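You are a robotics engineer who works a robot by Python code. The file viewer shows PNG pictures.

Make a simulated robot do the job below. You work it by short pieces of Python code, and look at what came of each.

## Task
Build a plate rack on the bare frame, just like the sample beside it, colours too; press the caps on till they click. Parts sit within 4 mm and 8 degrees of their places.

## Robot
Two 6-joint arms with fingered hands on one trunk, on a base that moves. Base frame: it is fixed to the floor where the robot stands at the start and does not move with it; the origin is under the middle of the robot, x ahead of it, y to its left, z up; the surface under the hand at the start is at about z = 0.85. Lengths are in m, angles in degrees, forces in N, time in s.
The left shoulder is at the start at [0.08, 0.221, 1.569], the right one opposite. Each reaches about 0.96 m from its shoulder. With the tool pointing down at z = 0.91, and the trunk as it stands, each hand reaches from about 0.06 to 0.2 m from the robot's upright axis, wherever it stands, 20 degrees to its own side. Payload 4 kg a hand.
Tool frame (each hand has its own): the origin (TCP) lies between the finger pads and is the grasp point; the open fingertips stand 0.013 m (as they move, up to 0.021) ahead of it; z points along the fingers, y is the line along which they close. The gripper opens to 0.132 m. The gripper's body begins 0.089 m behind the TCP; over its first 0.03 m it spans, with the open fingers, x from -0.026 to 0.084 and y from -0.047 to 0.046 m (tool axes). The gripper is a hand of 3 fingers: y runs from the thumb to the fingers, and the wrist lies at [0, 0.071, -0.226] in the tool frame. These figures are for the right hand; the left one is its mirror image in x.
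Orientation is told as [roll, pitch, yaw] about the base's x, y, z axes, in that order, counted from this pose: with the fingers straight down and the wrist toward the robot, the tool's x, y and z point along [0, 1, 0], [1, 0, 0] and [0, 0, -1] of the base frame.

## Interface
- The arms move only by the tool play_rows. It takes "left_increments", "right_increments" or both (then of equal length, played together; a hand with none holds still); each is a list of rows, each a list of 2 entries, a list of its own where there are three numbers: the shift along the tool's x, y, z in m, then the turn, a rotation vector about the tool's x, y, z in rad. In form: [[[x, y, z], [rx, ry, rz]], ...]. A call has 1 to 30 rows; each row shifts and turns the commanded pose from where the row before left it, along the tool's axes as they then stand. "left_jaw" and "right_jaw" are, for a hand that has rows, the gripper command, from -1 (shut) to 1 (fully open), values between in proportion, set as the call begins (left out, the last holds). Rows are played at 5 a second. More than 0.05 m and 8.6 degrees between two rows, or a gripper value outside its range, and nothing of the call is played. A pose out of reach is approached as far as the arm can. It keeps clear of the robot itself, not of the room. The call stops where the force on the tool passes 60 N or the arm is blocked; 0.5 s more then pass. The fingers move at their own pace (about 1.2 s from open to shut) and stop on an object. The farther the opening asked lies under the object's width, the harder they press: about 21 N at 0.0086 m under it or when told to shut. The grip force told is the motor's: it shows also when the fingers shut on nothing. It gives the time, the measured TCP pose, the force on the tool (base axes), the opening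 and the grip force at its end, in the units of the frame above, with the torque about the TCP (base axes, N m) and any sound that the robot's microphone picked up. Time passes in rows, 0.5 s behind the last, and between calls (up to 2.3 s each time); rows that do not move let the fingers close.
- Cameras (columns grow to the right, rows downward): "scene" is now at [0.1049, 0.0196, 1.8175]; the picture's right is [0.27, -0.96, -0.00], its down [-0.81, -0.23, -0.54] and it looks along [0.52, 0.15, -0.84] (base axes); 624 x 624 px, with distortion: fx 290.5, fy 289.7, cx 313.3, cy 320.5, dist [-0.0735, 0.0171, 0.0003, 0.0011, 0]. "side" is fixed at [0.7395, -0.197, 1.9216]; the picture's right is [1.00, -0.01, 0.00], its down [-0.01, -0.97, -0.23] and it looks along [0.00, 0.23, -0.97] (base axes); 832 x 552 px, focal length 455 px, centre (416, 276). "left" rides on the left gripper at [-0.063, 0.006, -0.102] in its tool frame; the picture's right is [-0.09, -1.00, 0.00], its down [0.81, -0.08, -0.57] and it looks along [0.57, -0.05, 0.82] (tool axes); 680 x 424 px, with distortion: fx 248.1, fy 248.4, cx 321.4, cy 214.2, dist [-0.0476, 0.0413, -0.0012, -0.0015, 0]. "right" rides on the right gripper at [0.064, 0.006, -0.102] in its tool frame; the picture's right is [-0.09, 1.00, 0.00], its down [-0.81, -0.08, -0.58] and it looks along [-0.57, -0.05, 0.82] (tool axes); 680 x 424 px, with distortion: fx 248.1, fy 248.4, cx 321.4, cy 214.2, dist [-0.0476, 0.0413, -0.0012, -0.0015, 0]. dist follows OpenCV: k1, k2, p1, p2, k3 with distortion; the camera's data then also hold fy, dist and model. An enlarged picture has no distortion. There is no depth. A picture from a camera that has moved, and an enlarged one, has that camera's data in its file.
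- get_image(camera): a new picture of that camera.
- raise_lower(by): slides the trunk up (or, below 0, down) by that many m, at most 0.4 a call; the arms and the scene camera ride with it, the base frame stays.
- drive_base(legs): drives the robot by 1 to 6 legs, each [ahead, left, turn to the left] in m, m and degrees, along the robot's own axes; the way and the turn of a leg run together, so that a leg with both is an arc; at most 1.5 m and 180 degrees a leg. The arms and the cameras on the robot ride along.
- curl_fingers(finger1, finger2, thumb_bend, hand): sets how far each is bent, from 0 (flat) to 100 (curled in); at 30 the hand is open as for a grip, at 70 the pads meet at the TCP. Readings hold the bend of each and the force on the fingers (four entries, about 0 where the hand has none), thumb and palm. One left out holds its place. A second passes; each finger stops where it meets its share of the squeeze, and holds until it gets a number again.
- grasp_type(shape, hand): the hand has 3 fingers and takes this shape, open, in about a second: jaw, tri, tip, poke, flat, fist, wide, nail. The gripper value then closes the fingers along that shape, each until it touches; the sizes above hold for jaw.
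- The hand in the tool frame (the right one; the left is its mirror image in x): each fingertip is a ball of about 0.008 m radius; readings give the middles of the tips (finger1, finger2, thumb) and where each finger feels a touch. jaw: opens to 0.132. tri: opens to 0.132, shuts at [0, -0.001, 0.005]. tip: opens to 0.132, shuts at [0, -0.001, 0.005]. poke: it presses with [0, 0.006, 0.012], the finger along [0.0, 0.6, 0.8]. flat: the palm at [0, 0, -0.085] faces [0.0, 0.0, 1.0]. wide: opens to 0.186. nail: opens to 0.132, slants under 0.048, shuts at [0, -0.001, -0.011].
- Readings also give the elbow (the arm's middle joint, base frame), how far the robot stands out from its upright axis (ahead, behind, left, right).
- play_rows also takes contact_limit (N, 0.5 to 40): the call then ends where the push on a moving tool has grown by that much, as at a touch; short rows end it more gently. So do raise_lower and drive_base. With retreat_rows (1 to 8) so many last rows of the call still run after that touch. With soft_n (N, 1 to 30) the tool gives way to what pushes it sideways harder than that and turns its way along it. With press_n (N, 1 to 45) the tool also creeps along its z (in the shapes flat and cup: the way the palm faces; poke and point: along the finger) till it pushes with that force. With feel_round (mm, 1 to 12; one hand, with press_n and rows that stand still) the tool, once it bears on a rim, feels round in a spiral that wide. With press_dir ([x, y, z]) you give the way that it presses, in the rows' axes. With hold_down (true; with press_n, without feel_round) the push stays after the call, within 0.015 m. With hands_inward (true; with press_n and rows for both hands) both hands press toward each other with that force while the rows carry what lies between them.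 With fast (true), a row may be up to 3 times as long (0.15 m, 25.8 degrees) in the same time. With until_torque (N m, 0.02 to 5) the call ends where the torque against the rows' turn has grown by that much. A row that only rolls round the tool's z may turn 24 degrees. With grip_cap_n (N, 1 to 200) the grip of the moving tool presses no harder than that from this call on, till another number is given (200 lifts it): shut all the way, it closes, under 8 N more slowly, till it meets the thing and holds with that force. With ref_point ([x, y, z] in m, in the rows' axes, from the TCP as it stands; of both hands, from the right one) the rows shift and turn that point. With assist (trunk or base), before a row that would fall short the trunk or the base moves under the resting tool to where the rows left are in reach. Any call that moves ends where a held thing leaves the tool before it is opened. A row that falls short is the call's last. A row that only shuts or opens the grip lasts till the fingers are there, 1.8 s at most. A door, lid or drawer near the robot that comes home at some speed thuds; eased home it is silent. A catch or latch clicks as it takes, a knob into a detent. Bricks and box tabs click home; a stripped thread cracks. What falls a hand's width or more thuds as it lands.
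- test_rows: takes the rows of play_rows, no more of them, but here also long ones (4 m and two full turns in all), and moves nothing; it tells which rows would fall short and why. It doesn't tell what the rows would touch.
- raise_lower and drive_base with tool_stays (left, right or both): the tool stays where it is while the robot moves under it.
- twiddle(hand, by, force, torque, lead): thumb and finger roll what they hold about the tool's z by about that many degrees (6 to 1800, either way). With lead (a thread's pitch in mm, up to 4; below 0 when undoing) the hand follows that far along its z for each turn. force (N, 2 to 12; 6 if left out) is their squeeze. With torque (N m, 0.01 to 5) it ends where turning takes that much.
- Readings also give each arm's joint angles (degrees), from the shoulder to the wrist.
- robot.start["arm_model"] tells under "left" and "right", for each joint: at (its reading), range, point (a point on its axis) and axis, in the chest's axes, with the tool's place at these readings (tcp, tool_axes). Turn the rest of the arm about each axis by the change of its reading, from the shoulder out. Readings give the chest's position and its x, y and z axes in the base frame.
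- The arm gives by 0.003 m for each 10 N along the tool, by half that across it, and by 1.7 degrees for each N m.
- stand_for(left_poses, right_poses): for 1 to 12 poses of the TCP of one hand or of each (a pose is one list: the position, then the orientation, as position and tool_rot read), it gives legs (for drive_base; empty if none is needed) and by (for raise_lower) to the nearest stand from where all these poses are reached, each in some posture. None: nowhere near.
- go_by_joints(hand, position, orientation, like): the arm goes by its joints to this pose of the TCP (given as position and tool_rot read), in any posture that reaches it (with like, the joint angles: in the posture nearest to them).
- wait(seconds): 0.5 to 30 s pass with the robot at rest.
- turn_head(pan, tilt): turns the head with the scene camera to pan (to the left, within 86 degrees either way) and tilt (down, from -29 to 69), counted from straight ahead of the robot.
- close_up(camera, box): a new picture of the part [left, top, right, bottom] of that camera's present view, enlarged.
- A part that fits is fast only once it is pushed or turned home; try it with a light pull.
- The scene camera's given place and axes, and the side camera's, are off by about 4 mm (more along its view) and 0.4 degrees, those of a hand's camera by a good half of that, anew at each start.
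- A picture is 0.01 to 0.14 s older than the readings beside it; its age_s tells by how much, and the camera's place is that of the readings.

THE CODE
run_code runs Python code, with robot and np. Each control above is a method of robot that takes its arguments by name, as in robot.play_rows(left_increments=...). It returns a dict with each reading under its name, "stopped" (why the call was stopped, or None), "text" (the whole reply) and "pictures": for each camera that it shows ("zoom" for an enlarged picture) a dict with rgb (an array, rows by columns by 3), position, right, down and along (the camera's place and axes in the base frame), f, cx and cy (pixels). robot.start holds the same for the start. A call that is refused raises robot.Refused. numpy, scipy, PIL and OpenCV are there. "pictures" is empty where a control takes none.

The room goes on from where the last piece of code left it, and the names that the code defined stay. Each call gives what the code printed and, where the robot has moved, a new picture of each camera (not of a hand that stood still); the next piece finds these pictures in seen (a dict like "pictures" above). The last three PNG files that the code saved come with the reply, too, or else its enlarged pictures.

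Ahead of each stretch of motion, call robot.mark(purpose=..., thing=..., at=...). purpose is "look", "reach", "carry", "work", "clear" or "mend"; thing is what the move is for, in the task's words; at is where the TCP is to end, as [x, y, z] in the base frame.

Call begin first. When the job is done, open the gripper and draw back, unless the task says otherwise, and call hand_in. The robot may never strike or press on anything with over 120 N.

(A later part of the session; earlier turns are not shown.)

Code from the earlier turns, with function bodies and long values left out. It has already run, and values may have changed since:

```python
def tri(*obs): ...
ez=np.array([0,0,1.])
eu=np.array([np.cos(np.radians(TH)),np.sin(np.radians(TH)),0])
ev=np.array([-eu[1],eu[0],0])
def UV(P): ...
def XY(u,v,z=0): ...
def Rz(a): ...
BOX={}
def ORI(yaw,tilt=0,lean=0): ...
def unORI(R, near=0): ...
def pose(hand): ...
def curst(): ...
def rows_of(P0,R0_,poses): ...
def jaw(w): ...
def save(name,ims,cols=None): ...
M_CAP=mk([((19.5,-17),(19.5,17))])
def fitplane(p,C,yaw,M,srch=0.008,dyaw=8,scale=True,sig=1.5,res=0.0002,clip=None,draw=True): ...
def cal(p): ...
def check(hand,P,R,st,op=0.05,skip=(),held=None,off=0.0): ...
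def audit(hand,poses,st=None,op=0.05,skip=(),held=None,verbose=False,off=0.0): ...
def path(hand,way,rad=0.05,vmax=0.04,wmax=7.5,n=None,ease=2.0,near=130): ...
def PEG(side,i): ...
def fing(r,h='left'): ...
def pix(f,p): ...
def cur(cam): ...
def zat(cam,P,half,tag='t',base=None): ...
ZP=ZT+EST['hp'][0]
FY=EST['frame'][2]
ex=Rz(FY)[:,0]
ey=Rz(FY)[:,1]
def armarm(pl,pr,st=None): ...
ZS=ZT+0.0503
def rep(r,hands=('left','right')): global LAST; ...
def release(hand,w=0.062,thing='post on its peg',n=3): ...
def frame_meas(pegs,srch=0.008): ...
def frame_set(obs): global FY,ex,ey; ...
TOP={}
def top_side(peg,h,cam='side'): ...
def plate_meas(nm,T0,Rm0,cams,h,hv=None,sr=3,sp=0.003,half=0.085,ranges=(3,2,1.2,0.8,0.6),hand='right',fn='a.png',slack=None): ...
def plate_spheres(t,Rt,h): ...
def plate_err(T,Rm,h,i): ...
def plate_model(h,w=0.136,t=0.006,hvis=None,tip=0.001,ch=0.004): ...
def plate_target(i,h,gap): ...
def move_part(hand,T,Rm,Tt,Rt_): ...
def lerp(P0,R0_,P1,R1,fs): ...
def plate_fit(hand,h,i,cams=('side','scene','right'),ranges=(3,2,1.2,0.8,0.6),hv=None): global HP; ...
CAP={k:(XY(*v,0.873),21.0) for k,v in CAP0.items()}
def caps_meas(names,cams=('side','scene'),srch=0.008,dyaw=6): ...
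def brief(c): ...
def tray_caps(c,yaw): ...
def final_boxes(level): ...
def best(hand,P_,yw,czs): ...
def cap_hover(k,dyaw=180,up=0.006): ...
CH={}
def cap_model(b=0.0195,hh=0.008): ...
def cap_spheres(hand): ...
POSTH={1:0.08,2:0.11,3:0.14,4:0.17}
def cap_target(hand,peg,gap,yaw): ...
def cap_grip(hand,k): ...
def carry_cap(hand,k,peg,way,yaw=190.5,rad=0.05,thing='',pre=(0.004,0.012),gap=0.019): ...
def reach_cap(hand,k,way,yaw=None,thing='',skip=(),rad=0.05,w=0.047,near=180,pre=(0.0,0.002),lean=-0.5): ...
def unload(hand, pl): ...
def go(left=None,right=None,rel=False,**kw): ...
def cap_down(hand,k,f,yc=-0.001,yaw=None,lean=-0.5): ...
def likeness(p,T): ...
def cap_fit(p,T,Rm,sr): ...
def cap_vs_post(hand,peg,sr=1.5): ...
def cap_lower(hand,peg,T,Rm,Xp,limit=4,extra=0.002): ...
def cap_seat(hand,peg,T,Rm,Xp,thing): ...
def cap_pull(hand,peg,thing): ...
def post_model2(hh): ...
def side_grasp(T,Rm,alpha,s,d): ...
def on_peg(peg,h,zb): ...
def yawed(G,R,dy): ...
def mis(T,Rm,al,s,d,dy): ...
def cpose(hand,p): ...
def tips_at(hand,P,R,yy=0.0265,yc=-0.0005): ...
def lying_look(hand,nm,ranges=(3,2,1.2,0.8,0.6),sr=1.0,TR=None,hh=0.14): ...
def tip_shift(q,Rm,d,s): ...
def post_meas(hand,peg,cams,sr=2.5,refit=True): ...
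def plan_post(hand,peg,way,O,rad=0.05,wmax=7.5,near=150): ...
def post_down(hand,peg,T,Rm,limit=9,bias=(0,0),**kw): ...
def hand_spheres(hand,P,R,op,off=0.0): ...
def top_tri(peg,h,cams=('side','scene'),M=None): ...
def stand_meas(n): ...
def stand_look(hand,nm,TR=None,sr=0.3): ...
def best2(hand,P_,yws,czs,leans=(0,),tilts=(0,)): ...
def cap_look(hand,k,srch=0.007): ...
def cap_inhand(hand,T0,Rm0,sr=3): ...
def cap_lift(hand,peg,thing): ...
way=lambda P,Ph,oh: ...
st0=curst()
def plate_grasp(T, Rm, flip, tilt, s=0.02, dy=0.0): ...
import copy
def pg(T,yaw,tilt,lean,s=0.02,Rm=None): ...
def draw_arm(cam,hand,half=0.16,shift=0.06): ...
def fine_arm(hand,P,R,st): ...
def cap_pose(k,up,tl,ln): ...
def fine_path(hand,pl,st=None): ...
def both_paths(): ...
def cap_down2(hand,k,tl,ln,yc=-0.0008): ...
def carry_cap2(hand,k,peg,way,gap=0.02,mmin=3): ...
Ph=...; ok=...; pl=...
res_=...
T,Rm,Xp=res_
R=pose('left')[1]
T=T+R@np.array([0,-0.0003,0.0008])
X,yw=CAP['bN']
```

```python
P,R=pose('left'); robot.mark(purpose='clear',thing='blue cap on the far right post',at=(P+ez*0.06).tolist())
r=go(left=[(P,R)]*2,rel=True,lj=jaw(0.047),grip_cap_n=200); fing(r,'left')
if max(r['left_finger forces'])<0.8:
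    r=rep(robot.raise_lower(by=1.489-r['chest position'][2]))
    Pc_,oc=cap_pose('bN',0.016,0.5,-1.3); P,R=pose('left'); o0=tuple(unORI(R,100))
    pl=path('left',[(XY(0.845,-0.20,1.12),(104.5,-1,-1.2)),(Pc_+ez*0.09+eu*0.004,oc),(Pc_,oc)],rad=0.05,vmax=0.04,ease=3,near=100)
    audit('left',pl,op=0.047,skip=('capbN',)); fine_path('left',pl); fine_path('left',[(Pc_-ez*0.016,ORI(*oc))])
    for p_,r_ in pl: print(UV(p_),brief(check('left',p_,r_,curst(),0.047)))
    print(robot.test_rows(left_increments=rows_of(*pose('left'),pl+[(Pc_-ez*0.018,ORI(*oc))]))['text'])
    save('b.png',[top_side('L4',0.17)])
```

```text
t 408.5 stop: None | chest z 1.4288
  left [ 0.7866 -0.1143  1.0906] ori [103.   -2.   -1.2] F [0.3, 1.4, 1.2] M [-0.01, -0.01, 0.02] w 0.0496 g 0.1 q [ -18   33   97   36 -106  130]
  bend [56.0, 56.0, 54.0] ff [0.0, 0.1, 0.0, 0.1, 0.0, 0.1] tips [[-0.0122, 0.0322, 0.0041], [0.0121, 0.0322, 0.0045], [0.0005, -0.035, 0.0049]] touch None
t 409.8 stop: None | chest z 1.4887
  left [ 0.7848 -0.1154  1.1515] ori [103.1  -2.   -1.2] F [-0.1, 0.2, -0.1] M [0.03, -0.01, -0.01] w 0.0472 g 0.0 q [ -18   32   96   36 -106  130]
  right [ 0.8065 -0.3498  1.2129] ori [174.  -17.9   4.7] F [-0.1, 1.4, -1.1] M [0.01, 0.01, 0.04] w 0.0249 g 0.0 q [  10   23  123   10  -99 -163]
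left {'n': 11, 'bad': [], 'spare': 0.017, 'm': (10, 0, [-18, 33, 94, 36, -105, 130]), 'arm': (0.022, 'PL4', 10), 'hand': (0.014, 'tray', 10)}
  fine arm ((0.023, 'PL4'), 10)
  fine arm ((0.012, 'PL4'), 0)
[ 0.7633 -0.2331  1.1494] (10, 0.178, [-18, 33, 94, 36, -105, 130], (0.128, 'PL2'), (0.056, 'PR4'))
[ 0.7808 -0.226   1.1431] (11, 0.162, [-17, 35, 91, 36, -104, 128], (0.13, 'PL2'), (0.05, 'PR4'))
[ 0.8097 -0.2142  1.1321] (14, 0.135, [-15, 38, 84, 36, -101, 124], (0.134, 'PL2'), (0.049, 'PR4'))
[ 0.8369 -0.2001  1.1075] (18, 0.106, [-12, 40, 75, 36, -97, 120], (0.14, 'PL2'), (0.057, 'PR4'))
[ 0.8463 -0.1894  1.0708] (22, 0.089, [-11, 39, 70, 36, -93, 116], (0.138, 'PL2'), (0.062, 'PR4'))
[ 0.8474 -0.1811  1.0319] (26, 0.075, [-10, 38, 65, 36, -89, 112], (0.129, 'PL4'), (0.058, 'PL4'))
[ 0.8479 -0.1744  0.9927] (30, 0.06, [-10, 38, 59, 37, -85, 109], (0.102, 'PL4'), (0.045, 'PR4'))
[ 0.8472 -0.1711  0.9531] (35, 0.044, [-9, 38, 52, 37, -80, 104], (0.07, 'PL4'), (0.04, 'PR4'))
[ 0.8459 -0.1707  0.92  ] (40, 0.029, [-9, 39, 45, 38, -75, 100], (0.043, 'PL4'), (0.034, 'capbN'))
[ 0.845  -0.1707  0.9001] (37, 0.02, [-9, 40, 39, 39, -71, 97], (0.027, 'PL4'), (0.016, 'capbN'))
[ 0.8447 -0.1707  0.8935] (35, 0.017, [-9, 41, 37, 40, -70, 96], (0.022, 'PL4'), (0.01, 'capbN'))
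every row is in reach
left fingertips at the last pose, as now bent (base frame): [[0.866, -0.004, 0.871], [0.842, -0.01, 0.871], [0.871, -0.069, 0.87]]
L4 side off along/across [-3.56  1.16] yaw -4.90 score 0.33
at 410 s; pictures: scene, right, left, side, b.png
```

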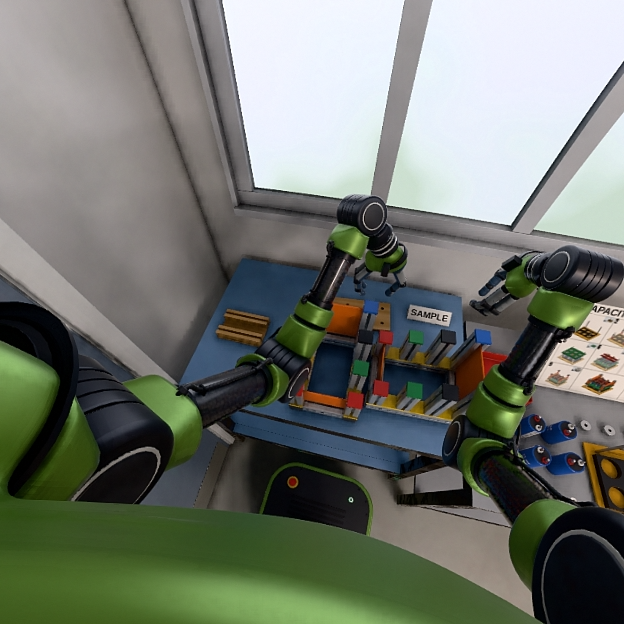

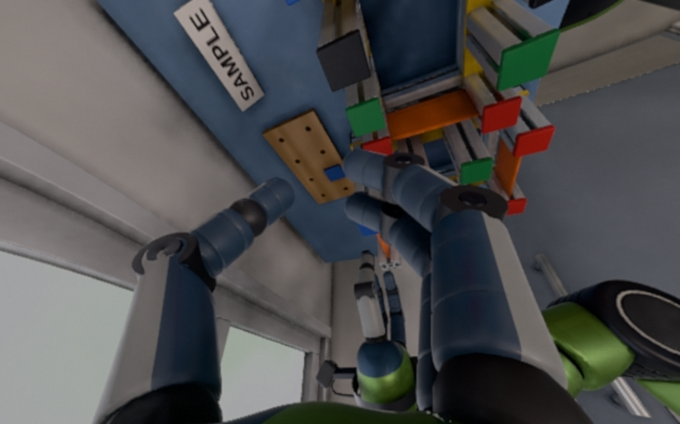

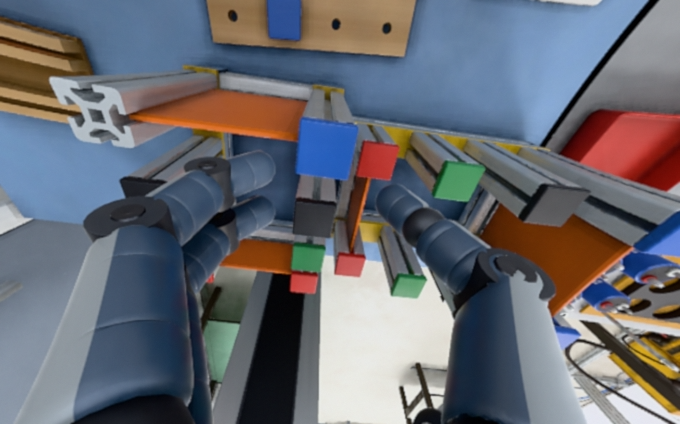

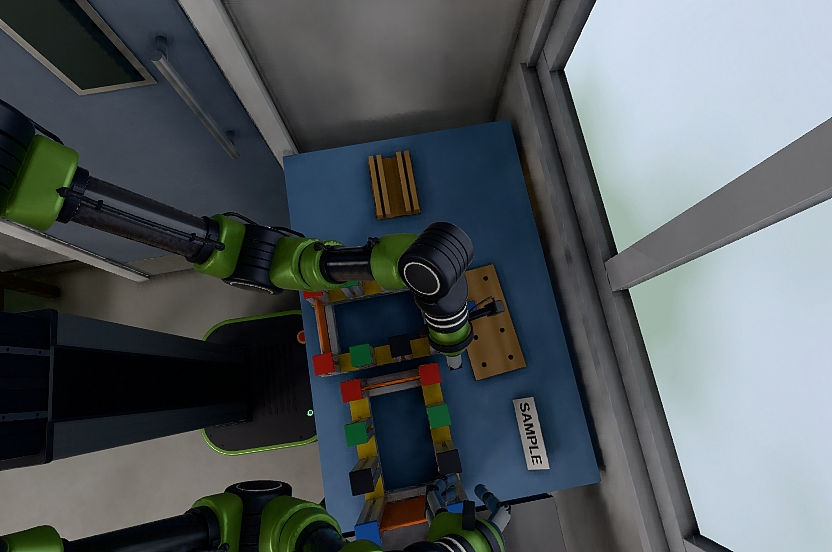

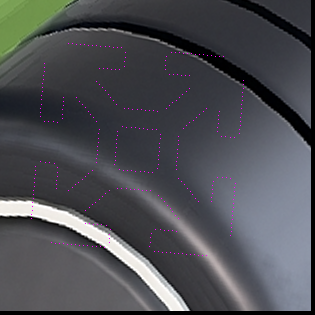

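```python
TOP['L4']=(PEG('L',4)+ez*(ZP-0.0374+0.17)+ex*0.0002+ey*0.001,FY)
robot.mark(purpose='reach',thing='last blue cap',at=(Pc_-ez*0.015).tolist())
r=go(left=pl); fing(r,'left')
print(fine_arm('left',*pose('left'),curst()))
X,yw=CAP['bN']; cap_inhand('left',X,Rz(yw),sr=0.3)
save('b.png',[zat('right',TOP['L4'][0]+ez*0.02,0.08)['rgb'],zat('scene',TOP['L4'][0]+ez*0.02,0.08)['rgb']])
```

```text
t 412.4 stop: None | chest z 1.4886
  left [ 0.8642 -0.0372  0.8911] ori [105.    0.6  -1.2] F [-0.6, -0.4, -0.5] M [0.01, 0.03, 0.01] w 0.0472 g 0.1 q [ -9  41  38  40 -70  96]
  bend [56.0, 56.0, 56.0] ff [0.0, 0.0, 0.0, 0.1, 0.1, 0.0] tips [[-0.0122, 0.0322, 0.0041], [0.0121, 0.0322, 0.0045], [0.0, -0.0333, 0.0043]] touch None
((0.023, 'PL4'), 31, np.float64(0.012), [-9, 43, 33, 40, -69, 95])
  fit n [128] median mm 0.06 shifts [[-0.0, 0.0, -0.0]]
  fit n [128] median mm 0.10 shifts [[0.0, 0.0, 0.0]]
  cap in tool [0.0041 0.0004 0.0201] tilt [-0.  0.] yaw 15.4
at 412 s; pictures: scene, left, side, a.png, b.png
```

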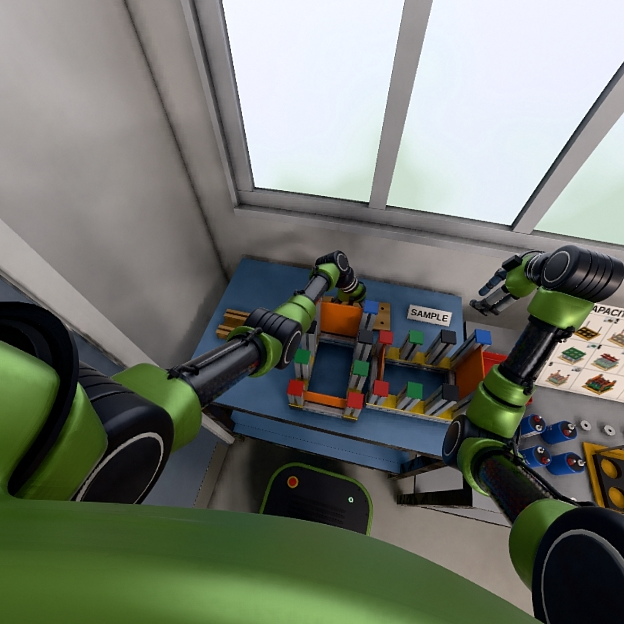

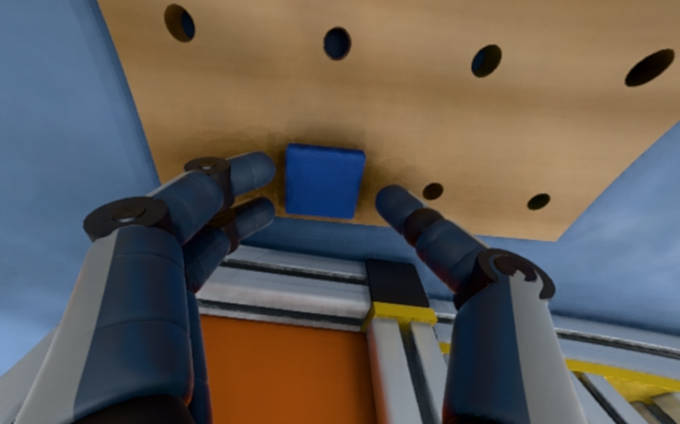

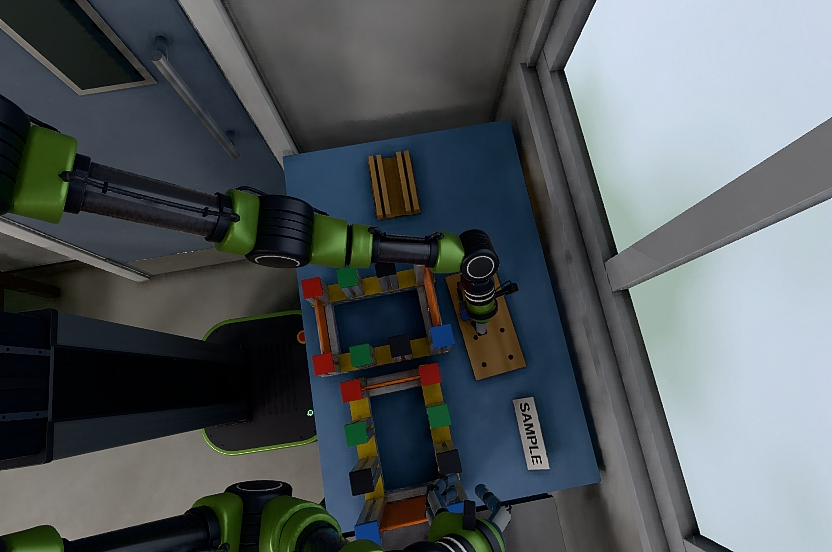

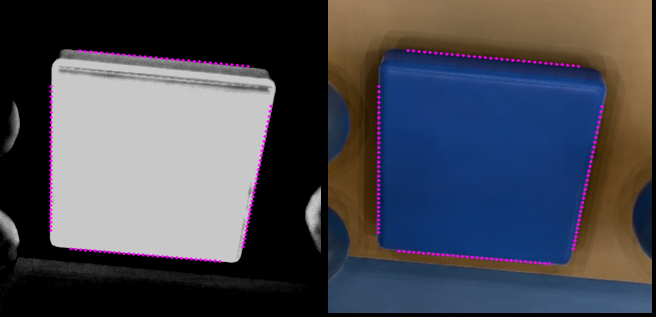

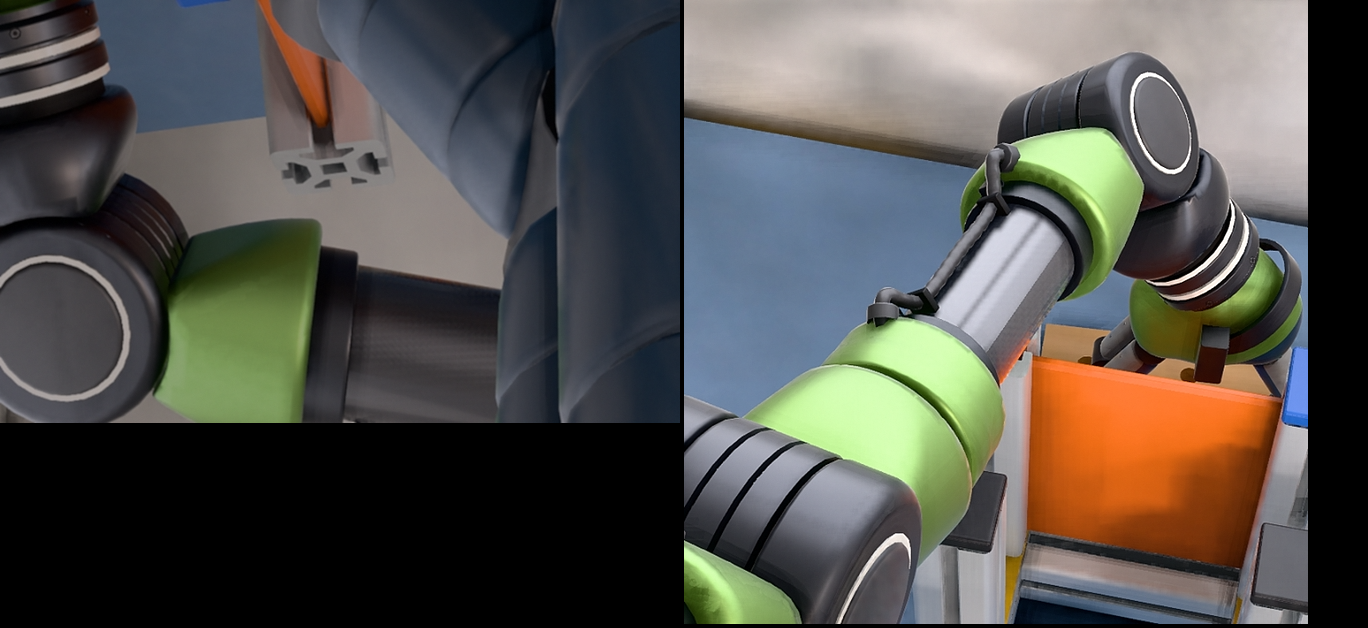

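```python
P,R=pose('left'); t,Rt=CH['left']; Tc=P+R@t; R1=ORI(105.4,0.9,-1.3)
d=Tc-R1@np.array([0.0008,-0.0006,0.0055])-P; zt=-d[2]; d[2]=0; print(np.round(d*1e3,1),zt)
pl=[(P+d-ez*s,R1) for s in (zt*0.15,zt*0.45,zt*0.78,zt,zt+0.003)]
fa=fine_path('left',pl[:4])
if fa>0.008:
    r=go(left=pl,contact_limit=9); fing(r,'left')
    X,yw=CAP['bN']; cap_inhand('left',X,Rz(yw),sr=0.3)
    save('b.png',[zat('right',TOP['L4'][0]+ez*0.02,0.08)['rgb']])
    if CH['left'][0][2]<0.0068 and abs(CH['left'][0][0])<0.003: cap_grip('left','bN')
```

```text
[-3.7  0.3  0. ] 0.014574299844933303
  fine arm ((0.012, 'PL4'), 3)
t 413.8 stop: None | chest z 1.4896
  left [ 0.8611 -0.0385  0.8793] ori [105.7   0.8  -1. ] F [-0.8, -0.2, 5.4] M [-0.2, -0.08, -0.01] w 0.0471 g 0.0 q [ -9  42  32  41 -67  94]
  bend [56.0, 56.0, 56.0] ff [0.0, 0.0, 0.0, 0.0, 6.1, 0.0] tips [[-0.0122, 0.0322, 0.0041], [0.0121, 0.0322, 0.0045], [-0.0004, -0.0322, 0.004]] touch [None, None, [-0.0055, -0.0353, 0.014]]
  fit n [128] median mm 0.07 shifts [[-0.0, 0.0, -0.0]]
  fit n [128] median mm 0.08 shifts [[0.0, 0.0, 0.0]]
  cap in tool [0.0021 0.0012 0.0068] tilt [-0.1  0. ] yaw 15.4
t 415.5 stop: None | chest z 1.4886
  left [ 0.8613 -0.0375  0.8787] ori [105.6   1.   -1.2] F [0.4, 0.2, 2.1] M [-0.09, 0.0, 0.01] w 0.0374 g 10.3 q [ -9  42  32  41 -68  94]
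  bend [59.0, 59.0, 59.0] ff [4.8, 4.2, 0.0, 0.0, 10.3, 0.1] tips [[-0.0116, 0.0253, 0.0051], [0.0116, 0.0265, 0.0052], [-0.0004, -0.0261, 0.003]] touch [[-0.0103, 0.0204, 0.0057], [0.0123, 0.0216, 0.0064], [-0.0009, -0.0206, 0.0076]]
  fit n [110] median mm 0.04 shifts [[-0.0, -0.0, -0.0]]
  fit n [101] median mm 0.03 shifts [[0.0, 0.0, 0.0]]
  cap in tool [ 0.0023 -0.0005  0.0063] tilt [-0.2 -0. ] yaw 14.8
at 416 s; pictures: scene, left, side, b.png, a.png
```

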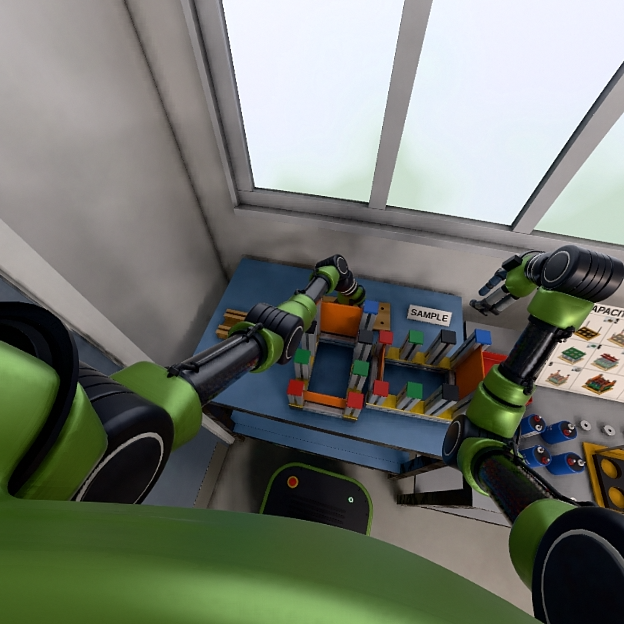

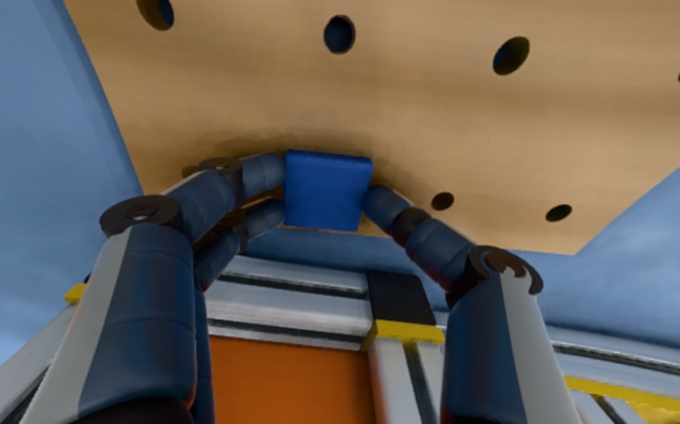

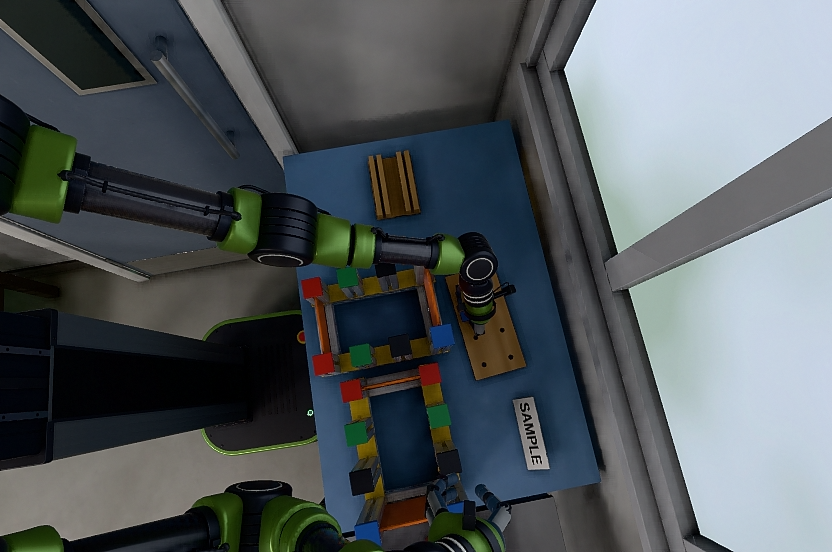

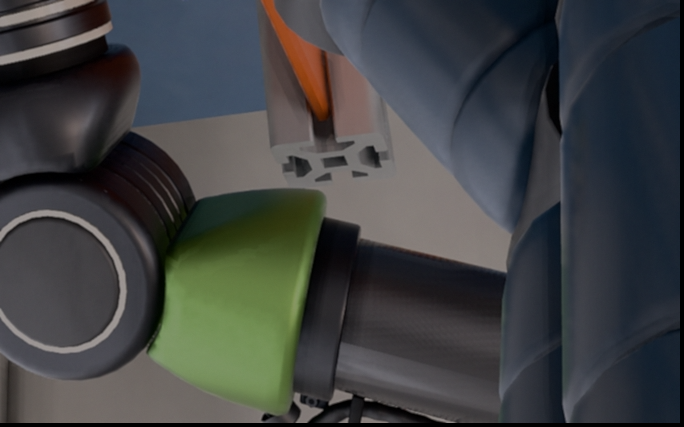

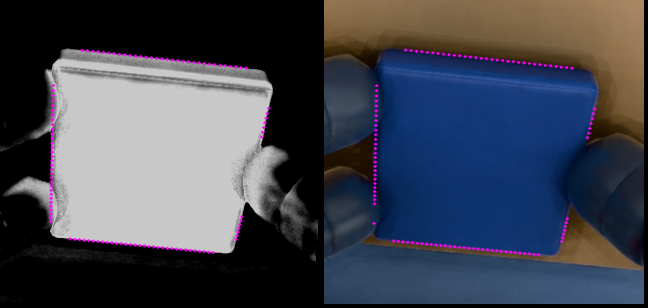

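```python
cap_lift('left','L4','blue')
r=rep(robot.raise_lower(by=0.05),('left',))
P,R=cpose('left',cur('left')); cap_inhand('left',P+R@CH['left'][0],R@CH['left'][1],sr=2); CH0=copy.deepcopy(CH['left'])
pl,Ph,ok=carry_cap2('left','bN','L4',lambda P,o0,Ph,oh:[(P+ez*0.06,o0),(XY(0.835,-0.125,1.075),oh),(Ph+eu*0.04-ev*0.02+ez*0.01,oh)])
for p_,r_ in pl: print(UV(p_),brief(check('left',p_,r_,curst(),0.038)))
if ok and CH['left'][0][2]<0.0075:
    robot.mark(purpose='carry',thing='last blue cap to its post',at=(Ph-ez*0.02).tolist())
    r=go(left=pl); fing(r,'left'); res_=cap_vs_post('left','L4')
```

```text
t 416.8 stop: None | chest z 1.4888
  left [ 0.8613 -0.0378  0.8855] ori [105.5   1.2  -1.4] F [0.4, 0.5, -0.7] M [-0.04, -0.05, 0.03] w 0.0372 g 9.5 q [-10  41  36  40 -70  96]
  bend [59.0, 59.0, 59.0] ff [4.6, 3.8, 0.0, 0.0, 8.1, 0.1] tips [[-0.0116, 0.0253, 0.0051], [0.0116, 0.0265, 0.0052], [-0.0004, -0.0261, 0.003]] touch [[-0.0106, 0.0203, 0.0057], [0.0122, 0.021, 0.0055], [0.0002, -0.0196, 0.005]]
  fit n [96] median mm 0.02 shifts [[-0.0, -0.0, -0.0]]
  fit n [94] median mm 0.02 shifts [[0.0, 0.0, 0.0]]
  cap in tool [ 0.0019 -0.0007  0.0066] tilt [-1.1 -0.5] yaw 14.7
t 418.2 stop: None | chest z 1.5391
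  left [ 0.8611 -0.039   0.9366] ori [105.6   1.1  -1.2] F [-0.2, 0.4, -0.6] M [0.02, 0.0, -0.01] w 0.0372 g 9.5 q [-10  41  36  40 -70  96]
  fit n [94] median mm 0.04 shifts [[-0.0, 0.0, -0.0]]
  fit n [92] median mm 0.06 shifts [[0.0, 0.0, 0.0]]
  cap in tool [ 0.002  -0.0001  0.0063] tilt [-1.7 -0.4] yaw 15.0
left {'n': 10, 'bad': [], 'spare': 0.022, 'm': (5, 9, [-1, 25, 91, 42, -110, 112]), 'arm': (0.079, 'PL4', 0), 'hand': (0.021, 'PL4', 9), 'held': (0.005, 'PL4', 9)}
  fine arm ((0.072, 'PL4'), 0)
  armarm 0.283 [0.7595 0.043  1.1061] [101.1   2.8  -1.3]
[ 0.8447 -0.1718  0.9419] (32, 0.014, [-9, 42, 34, 40, -69, 96], (0.066, 'PL4'), (0.039, 'PR4'))
[ 0.8447 -0.1717  0.9576] (38, 0.022, [-9, 40, 40, 39, -72, 99], (0.079, 'PL4'), (0.039, 'PR4'))
[ 0.8442 -0.1693  0.9837] (38, 0.035, [-9, 39, 48, 38, -77, 102], (0.102, 'PL4'), (0.044, 'PR4'))
[ 0.8423 -0.1601  1.0138] (32, 0.05, [-8, 37, 55, 38, -83, 105], (0.129, 'PL4'), (0.045, 'PL4'))
[ 0.8392 -0.1451  1.0413] (25, 0.063, [-7, 37, 61, 38, -90, 106], (0.138, 'winframe'), (0.041, 'PL4'))
[ 0.8329 -0.1289  1.0676] (20, 0.078, [-5, 36, 66, 39, -95, 107], (0.141, 'winframe'), (0.036, 'PL4'))
[ 0.8197 -0.1131  1.0913] (14, 0.099, [-4, 34, 73, 40, -101, 109], (0.152, 'winframe'), (0.027, 'PL4'))
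[ 0.798  -0.0975  1.1073] (9, 0.126, [-3, 31, 81, 40, -106, 111], (0.171, 'PL2'), (0.025, 'PL4'))
[ 0.7754 -0.0845  1.1097] (7, 0.149, [-1, 28, 87, 41, -108, 112], (0.169, 'PL2'), (0.026, 'PL4'))
[ 0.7616 -0.0774  1.1073] (6, 0.161, [-1, 26, 90, 42, -109, 112], (0.167, 'PL1'), (0.023, 'PL4'))
[ 0.757  -0.0751  1.1061] (5, 0.165, [-1, 25, 91, 42, -110, 112], (0.166, 'PL1'), (0.021, 'PL4'))
t 421.3 stop: None | chest z 1.539
  left [0.7578 0.0422 1.1047] ori [101.3   2.6  -1.5] F [-0.2, 0.9, 0.5] M [0.0, 0.02, -0.01] w 0.0372 g 10.1 q [  -1   24   93   41 -110  112]
  bend [59.0, 59.0, 59.0] ff [4.3, 3.7, 0.0, 0.0, 7.9, 0.0] tips [[-0.0116, 0.0253, 0.0051], [0.0118, 0.0259, 0.0051], [-0.0004, -0.0261, 0.003]] touch [[-0.0113, 0.0206, 0.0057], [0.0124, 0.0216, 0.0067], [-0.0002, -0.0203, 0.0048]]
  fit n [94] median mm 0.03 shifts [[-0.0, 0.0, -0.0]]
  fit n [94] median mm 0.04 shifts [[0.0, -0.0, 0.0]]
  fit n [222] median mm 0.03 shifts [[0.0, -0.0, -0.0]]
  post seen [ 0.2 -0.5 -0. ] | stub off along/across [-0.13  0.34] gap 20.0 rot [ 0.4 -0.2 -0.2] in tool [0.0018 0.0002 0.0058]
at 421 s; pictures: scene, right, left, side, a.png
```

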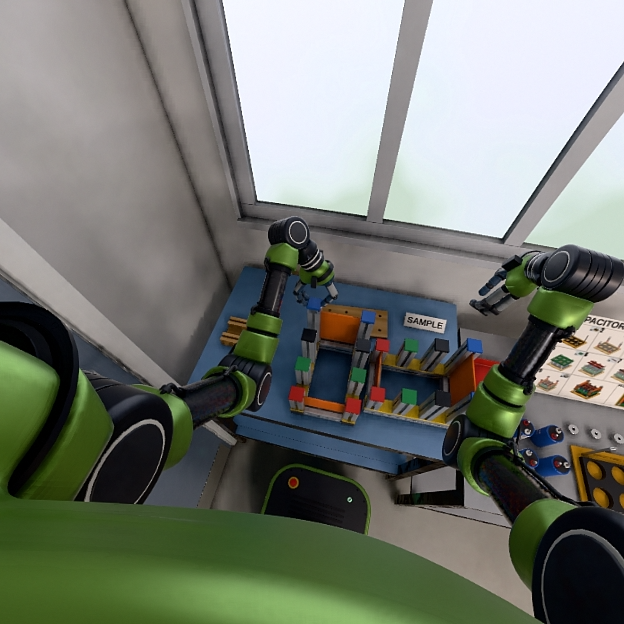

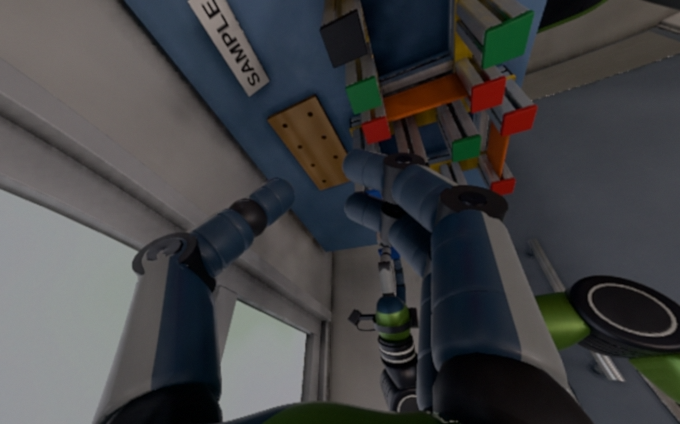

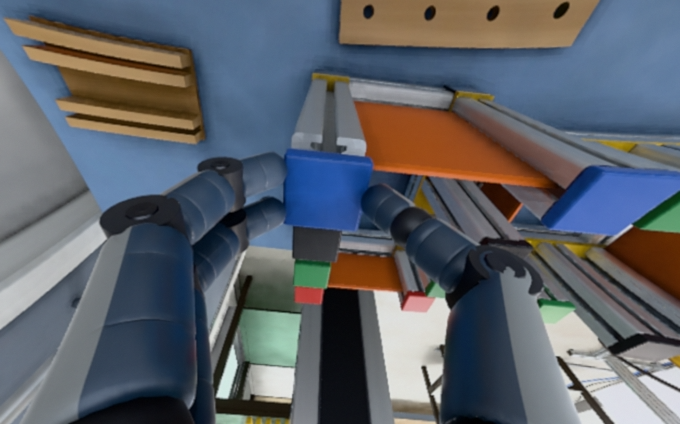

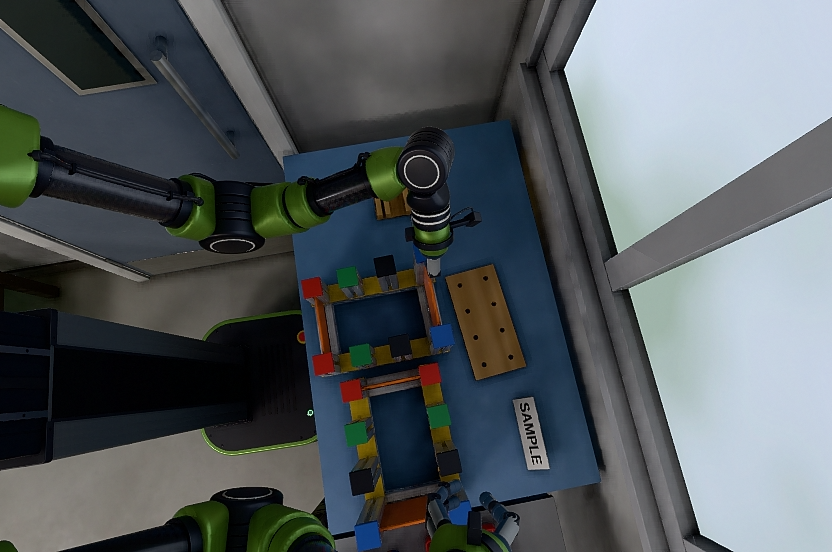

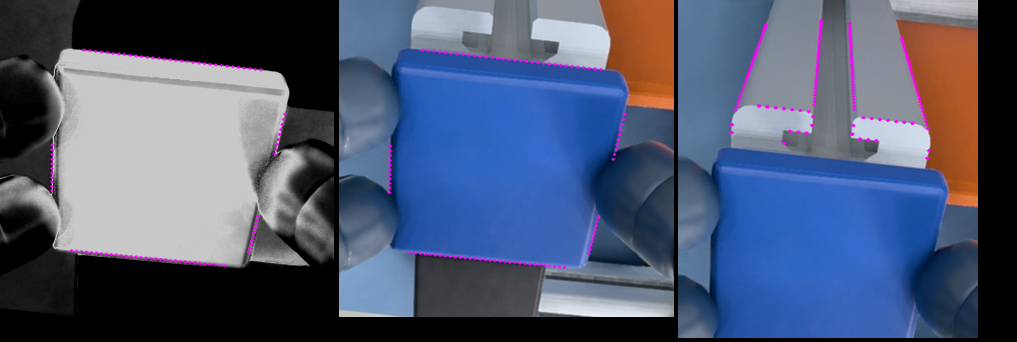

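```python
T,Rm,Xp=res_
cap_seat('left','L4',T,Rm,Xp,'blue')
```

```text
t 423.6 stop: None | chest z 1.539
  left [0.759  0.0433 1.0866] ori [101.1   2.4  -1.1] F [0.4, -0.1, 1.0] M [0.0, -0.01, 0.01] w 0.0372 g 9.7 q [   0   23   91   41 -108  110]
  bend [59.0, 59.0, 59.0] ff [4.6, 3.9, 0.0, 0.0, 8.5, 0.0] tips [[-0.0116, 0.0253, 0.0051], [0.0118, 0.0259, 0.0051], [-0.0004, -0.0261, 0.003]] touch [[-0.011, 0.0207, 0.0048], [0.0121, 0.0216, 0.0059], [0.0, -0.0196, 0.0053]]
  down 18.1 of 20.0
t 424.6 stop: None | chest z 1.5398
  left [0.7581 0.0428 1.0837] ori [101.    2.4  -1. ] F [1.2, 0.8, 13.5] M [0.01, 0.03, -0.01] w 0.0378 g 11.9 q [   0   23   91   41 -107  110]
  extra {'heard': 'snap'}
  bend [60.0, 59.0, 59.0] ff [6.8, 6.2, 0.1, 0.1, 12.7, 0.1] tips [[-0.0115, 0.0258, 0.004], [0.0118, 0.0259, 0.0051], [-0.0004, -0.0261, 0.003]] touch [[-0.0114, 0.02, 0.0035], [0.0115, 0.0212, 0.0053], [0.0003, -0.0198, 0.0031]]
t 425.6 stop: None | chest z 1.5389
  left [0.7553 0.0421 1.0864] ori [101.1   2.9  -0.8] F [-0.1, 0.1, -2.4] M [-0.01, 0.0, 0.01] w 0.037 g 10.2 q [   0   23   91   42 -108  111]
t 426.0 stop: None | chest z 1.5392
  left [0.7564 0.0417 1.086 ] ori [101.1   2.7  -0.9] F [0.1, 0.3, 3.4] M [0.03, 0.01, 0.0] w 0.037 g 10.2 q [   0   23   91   42 -108  110]
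at 426 s; pictures: scene, left, side, b.png
```

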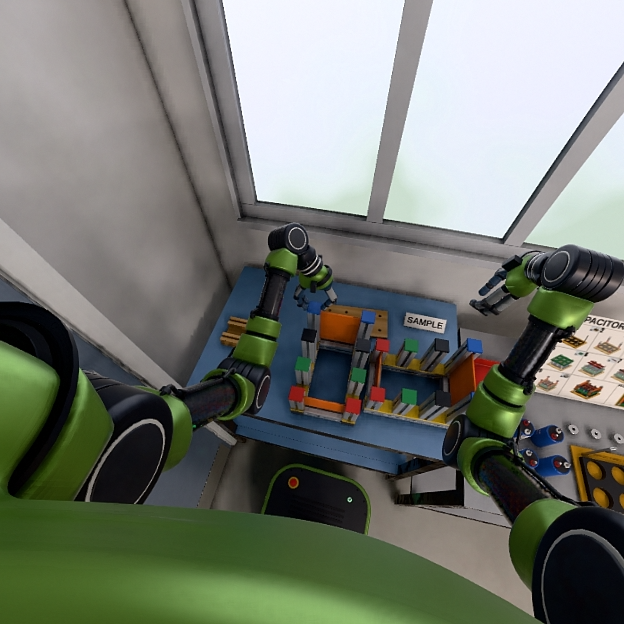

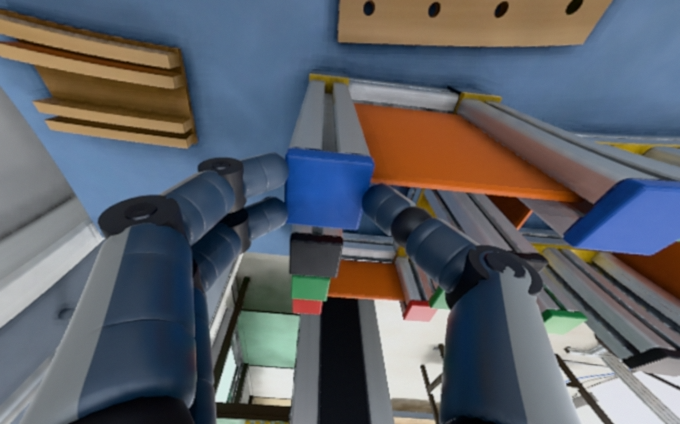

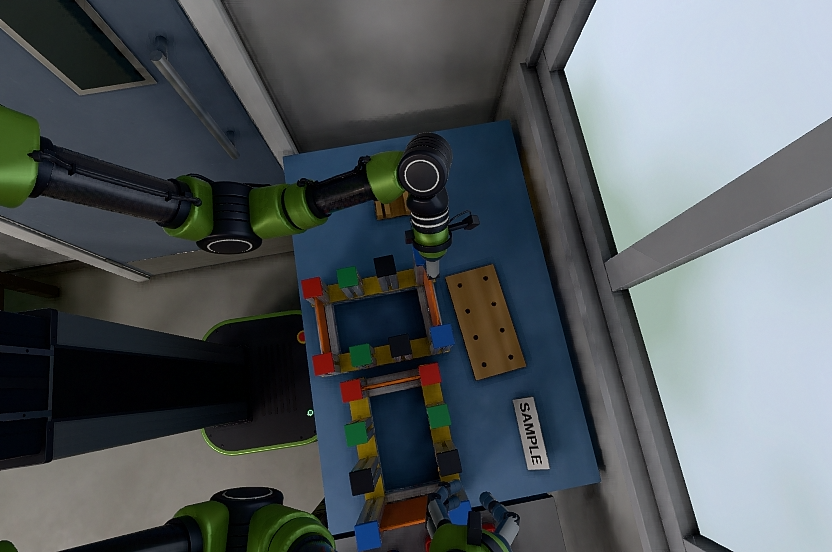

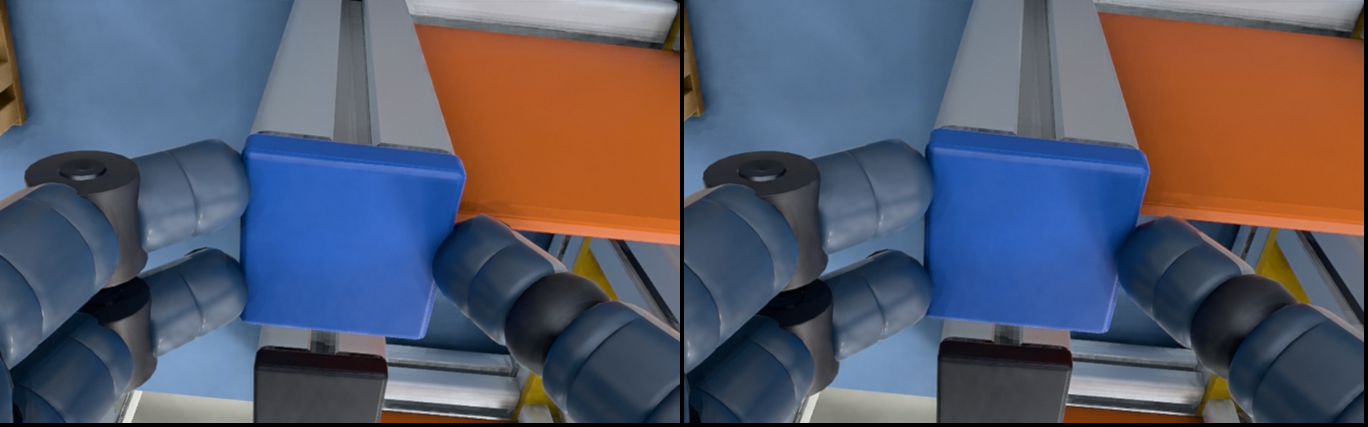

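```python
def both_paths():
    P,R=pose('left'); o0=tuple(unORI(R,100))
    L=path('left',[(P+ez*0.04,(101.5,-3,-1)),(XY(0.735,0.04,1.16),(115,-20,0)),(XY(0.68,0.15,1.18),(135,-30,0))],rad=0.025,vmax=0.034,ease=3,near=100)
    Rr=path('right',[(np.array([0.77,-0.52,1.27]),(160,-18,5))],vmax=0.03,ease=3,near=170)
    n=max(len(L),len(Rr)); return L+[L[-1]]*(n-len(L)),Rr+[Rr[-1]]*(n-len(Rr))
L,Rr=both_paths(); a_=audit('left',L[1:],op=0.1); b_=audit('right',Rr,op=0.1)
tx=robot.test_rows(left_increments=rows_of(*pose('left'),L),right_increments=rows_of(*pose('right'),Rr))['text']; print(tx[:300])
if 'every row' in tx and not a_['bad'] and not b_['bad'] and min(a_['arm'][0],b_['arm'][0])>0.04:
    P,R=pose('left'); robot.mark(purpose='clear',thing='finished plate rack',at=L[-1][0].tolist())
    r=go(left=[(P,R)]*2,rel=True,lj=jaw(0.058),grip_cap_n=200); fing(r,'left')
    if max(r['left_finger forces'])<0.8 and r['left_grip_width']>0.05:
        L,Rr=both_paths(); r=go(left=L,right=Rr,lj=jaw(0.1),rj=jaw(0.1))
```

```text
left {'n': 11, 'bad': [], 'spare': 0.18, 'm': (7, 0, [-1, 23, 95, 41, -108, 111]), 'arm': (0.15, 'handle', 10), 'hand': (0.03, 'PPbig', 0)}
right {'n': 12, 'bad': [], 'spare': 0.306, 'm': (5, 7, [31, 23, 125, 16, -102, -167]), 'arm': (0.122, 's3', 0), 'hand': (0.17, 's7', 2)}
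every row is in reach
left fingertips at the last pose, as now bent (base frame): [[0.64, 0.28, 1.182], [0.626, 0.266, 1.169], [0.669, 0.237, 1.176]]
right fingertips at the last pose, as now bent (base frame): [[0.748, -0.523, 1.26], [0.756, -0.501, 1.267], [0.789, -0.527, 1.268]]
t 427.7 stop: None | chest z 1.5391
  left [0.7564 0.0438 1.0852] ori [101.1   2.7  -0.9] F [0.2, -0.3, -0.7] M [-0.01, -0.02, 0.06] w 0.0575 g 0.0 q [   0   23   91   42 -108  110]
  bend [53.0, 53.0, 52.0] ff [0.0, 0.0, 0.1, 0.0, 0.1, 0.1] tips [[-0.0125, 0.0377, 0.0049], [0.0113, 0.0364, 0.0047], [0.0, -0.0381, 0.0041]] touch None
t 430.7 stop: None | chest z 1.5404
  left [0.6473 0.2515 1.182 ] ori [135.1 -30.   -0.1] F [-0.1, 0.2, 0.8] M [0.01, 0.0, 0.0] w 0.0994 g 0.1 q [ 25   2 133  33 -96 106]
  right [ 0.7704 -0.52    1.2699] ori [159.8 -18.1   4.8] F [0.3, -0.1, 0.0] M [0.0, 0.0, 0.02] w 0.0998 g 0.0 q [  32   23  126   16 -102 -167]
at 431 s; pictures: scene, right, left, side
```

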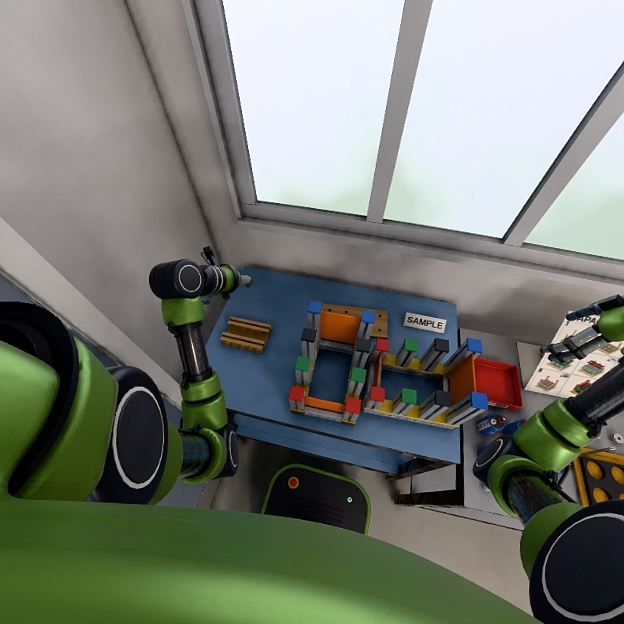

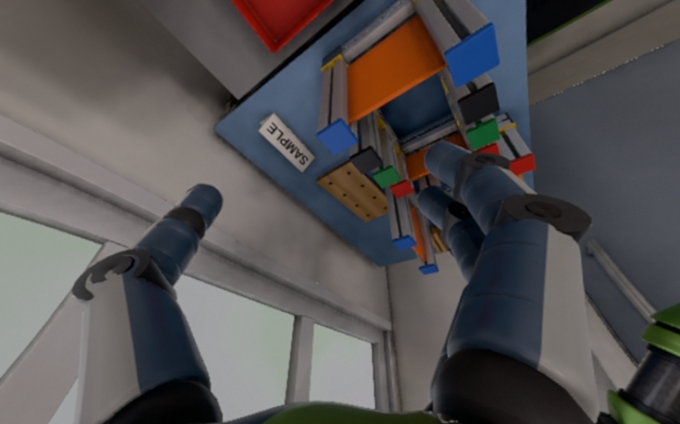

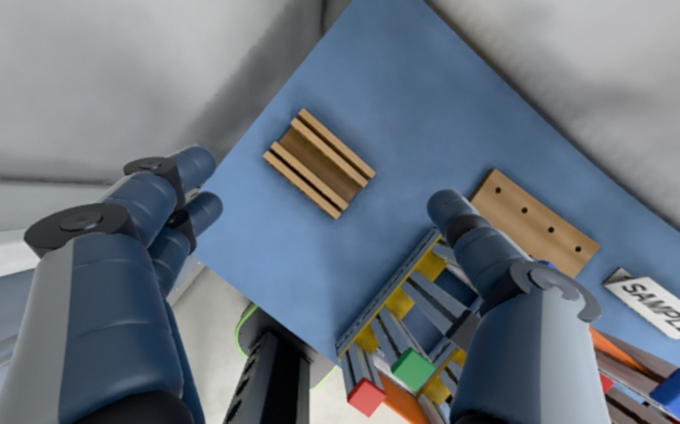

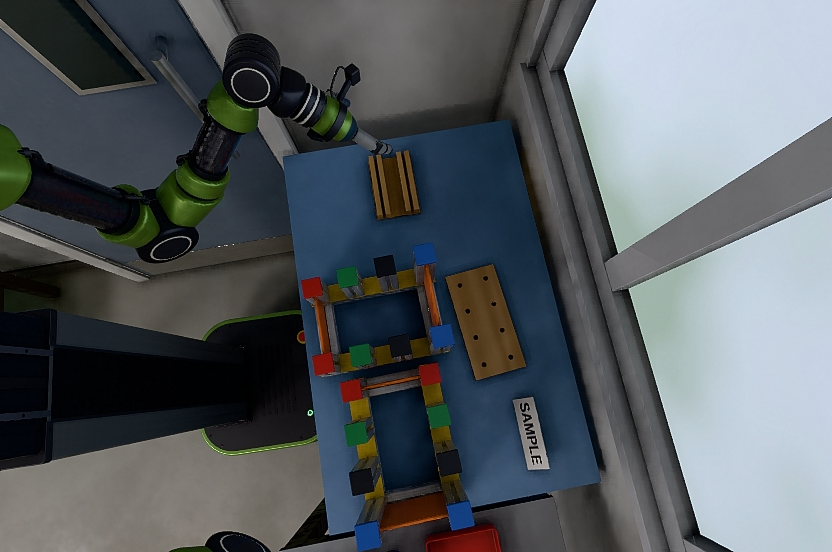

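```python
def cap_tri(X,yw):
    ob=[];ys=[];ims=[]
    for c in ('side','scene'):
        p=cal(zat(c,X,0.035)); f=fitplane(p,X,yw,M_CAP,srch=0.006,dyaw=5,scale=False); ob.append(pix(f,p)); ys.append(f['yaw']); ims.append(f['im'])
    Y,er=tri(*ob); return Y,er,ys,ims
allims=[]; mine={}; samp={}
for i in (1,2,3,4):
    for s in 'LR':
        X=PEG(s,i)+ez*(ZS+POSTH[i]+0.008); Y,er,ys,ims=cap_tri(X,FY); d=Y-X; mine[s+str(i)]=Y; allims+=ims[1:]
        print('rack',s,i,'off along/across/up mm',np.round(np.array([d@ex,d@ey,d[2]])*1e3,1),'z %.4f'%Y[2],'yaw',np.round(np.array(ys)-FY,1))
for j in range(8):
    c_,h_,Rb_=BOX['s%d'%j]; X=np.r_[c_[:2],ZS+POSTH[j%4+1]+0.008]
    try:
        Y,er,ys,ims=cap_tri(X,10.5); samp[j]=Y; print('sample',j,'z %.4f'%Y[2],'d',np.round((Y-X)*1e3,1),'yaw',np.round(np.array(ys)-10.5,1))
    except Exception as ex_: print(j,ex_)
save('a.png',[zat('scene',np.array([0.68,-0.19,0.96]),0.27)['rgb'],zat('side',np.array([0.68,-0.19,0.96]),0.3)['rgb']])
save('b.png',[zat('scene',np.array([0.655,-0.06,0.96]),0.16)['rgb'],zat('scene',np.array([0.71,-0.32,0.96]),0.16)['rgb']])
```

```text
rack L 1 off along/across/up mm [-0.  -0.5  2.2] z 0.9917 yaw [1.2 0.9]
rack R 1 off along/across/up mm [ 0.1 -0.7  1.7] z 0.9912 yaw [0.7 0.9]
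rack L 2 off along/across/up mm [-0.3 -0.2  2.3] z 1.0218 yaw [-0.  0.]
rack R 2 off along/across/up mm [-0.2 -0.5  2. ] z 1.0215 yaw [-0.7 -0.8]
rack L 3 off along/across/up mm [-0.7 -0.2  2.2] z 1.0516 yaw [1.  1.1]
rack R 3 off along/across/up mm [-0.3  0.6  1.3] z 1.0508 yaw [0.7 0.5]
rack L 4 off along/across/up mm [-0.8  0.2  1.9] z 1.0814 yaw [-0. -0.]
rack R 4 off along/across/up mm [-0.4  0.   1.3] z 1.0808 yaw [-0.   0.4]
sample 0 z 0.9913 d [ 1.  -0.4  1.8] yaw [0.  0.5]
sample 1 z 1.0218 d [ 0.9 -0.1  2.3] yaw [0.  0.6]
sample 2 z 1.0517 d [1.  0.9 2.3] yaw [0.4 0.4]
sample 3 z 1.0819 d [0.6 1.9 2.4] yaw [0.7 0.6]
sample 4 z 0.9917 d [-0.3  0.2  2.2] yaw [0.6 0.5]
sample 5 z 1.0239 d [-1.4  0.7  4.4] yaw [0.5 0.6]
sample 6 z 1.0516 d [-0.3  1.2  2.1] yaw [0.4 0.6]
sample 7 z 1.0820 d [-1.7  2.5  2.5] yaw [0.5 0.9]
at 431 s; pictures: a.png, b.png
```

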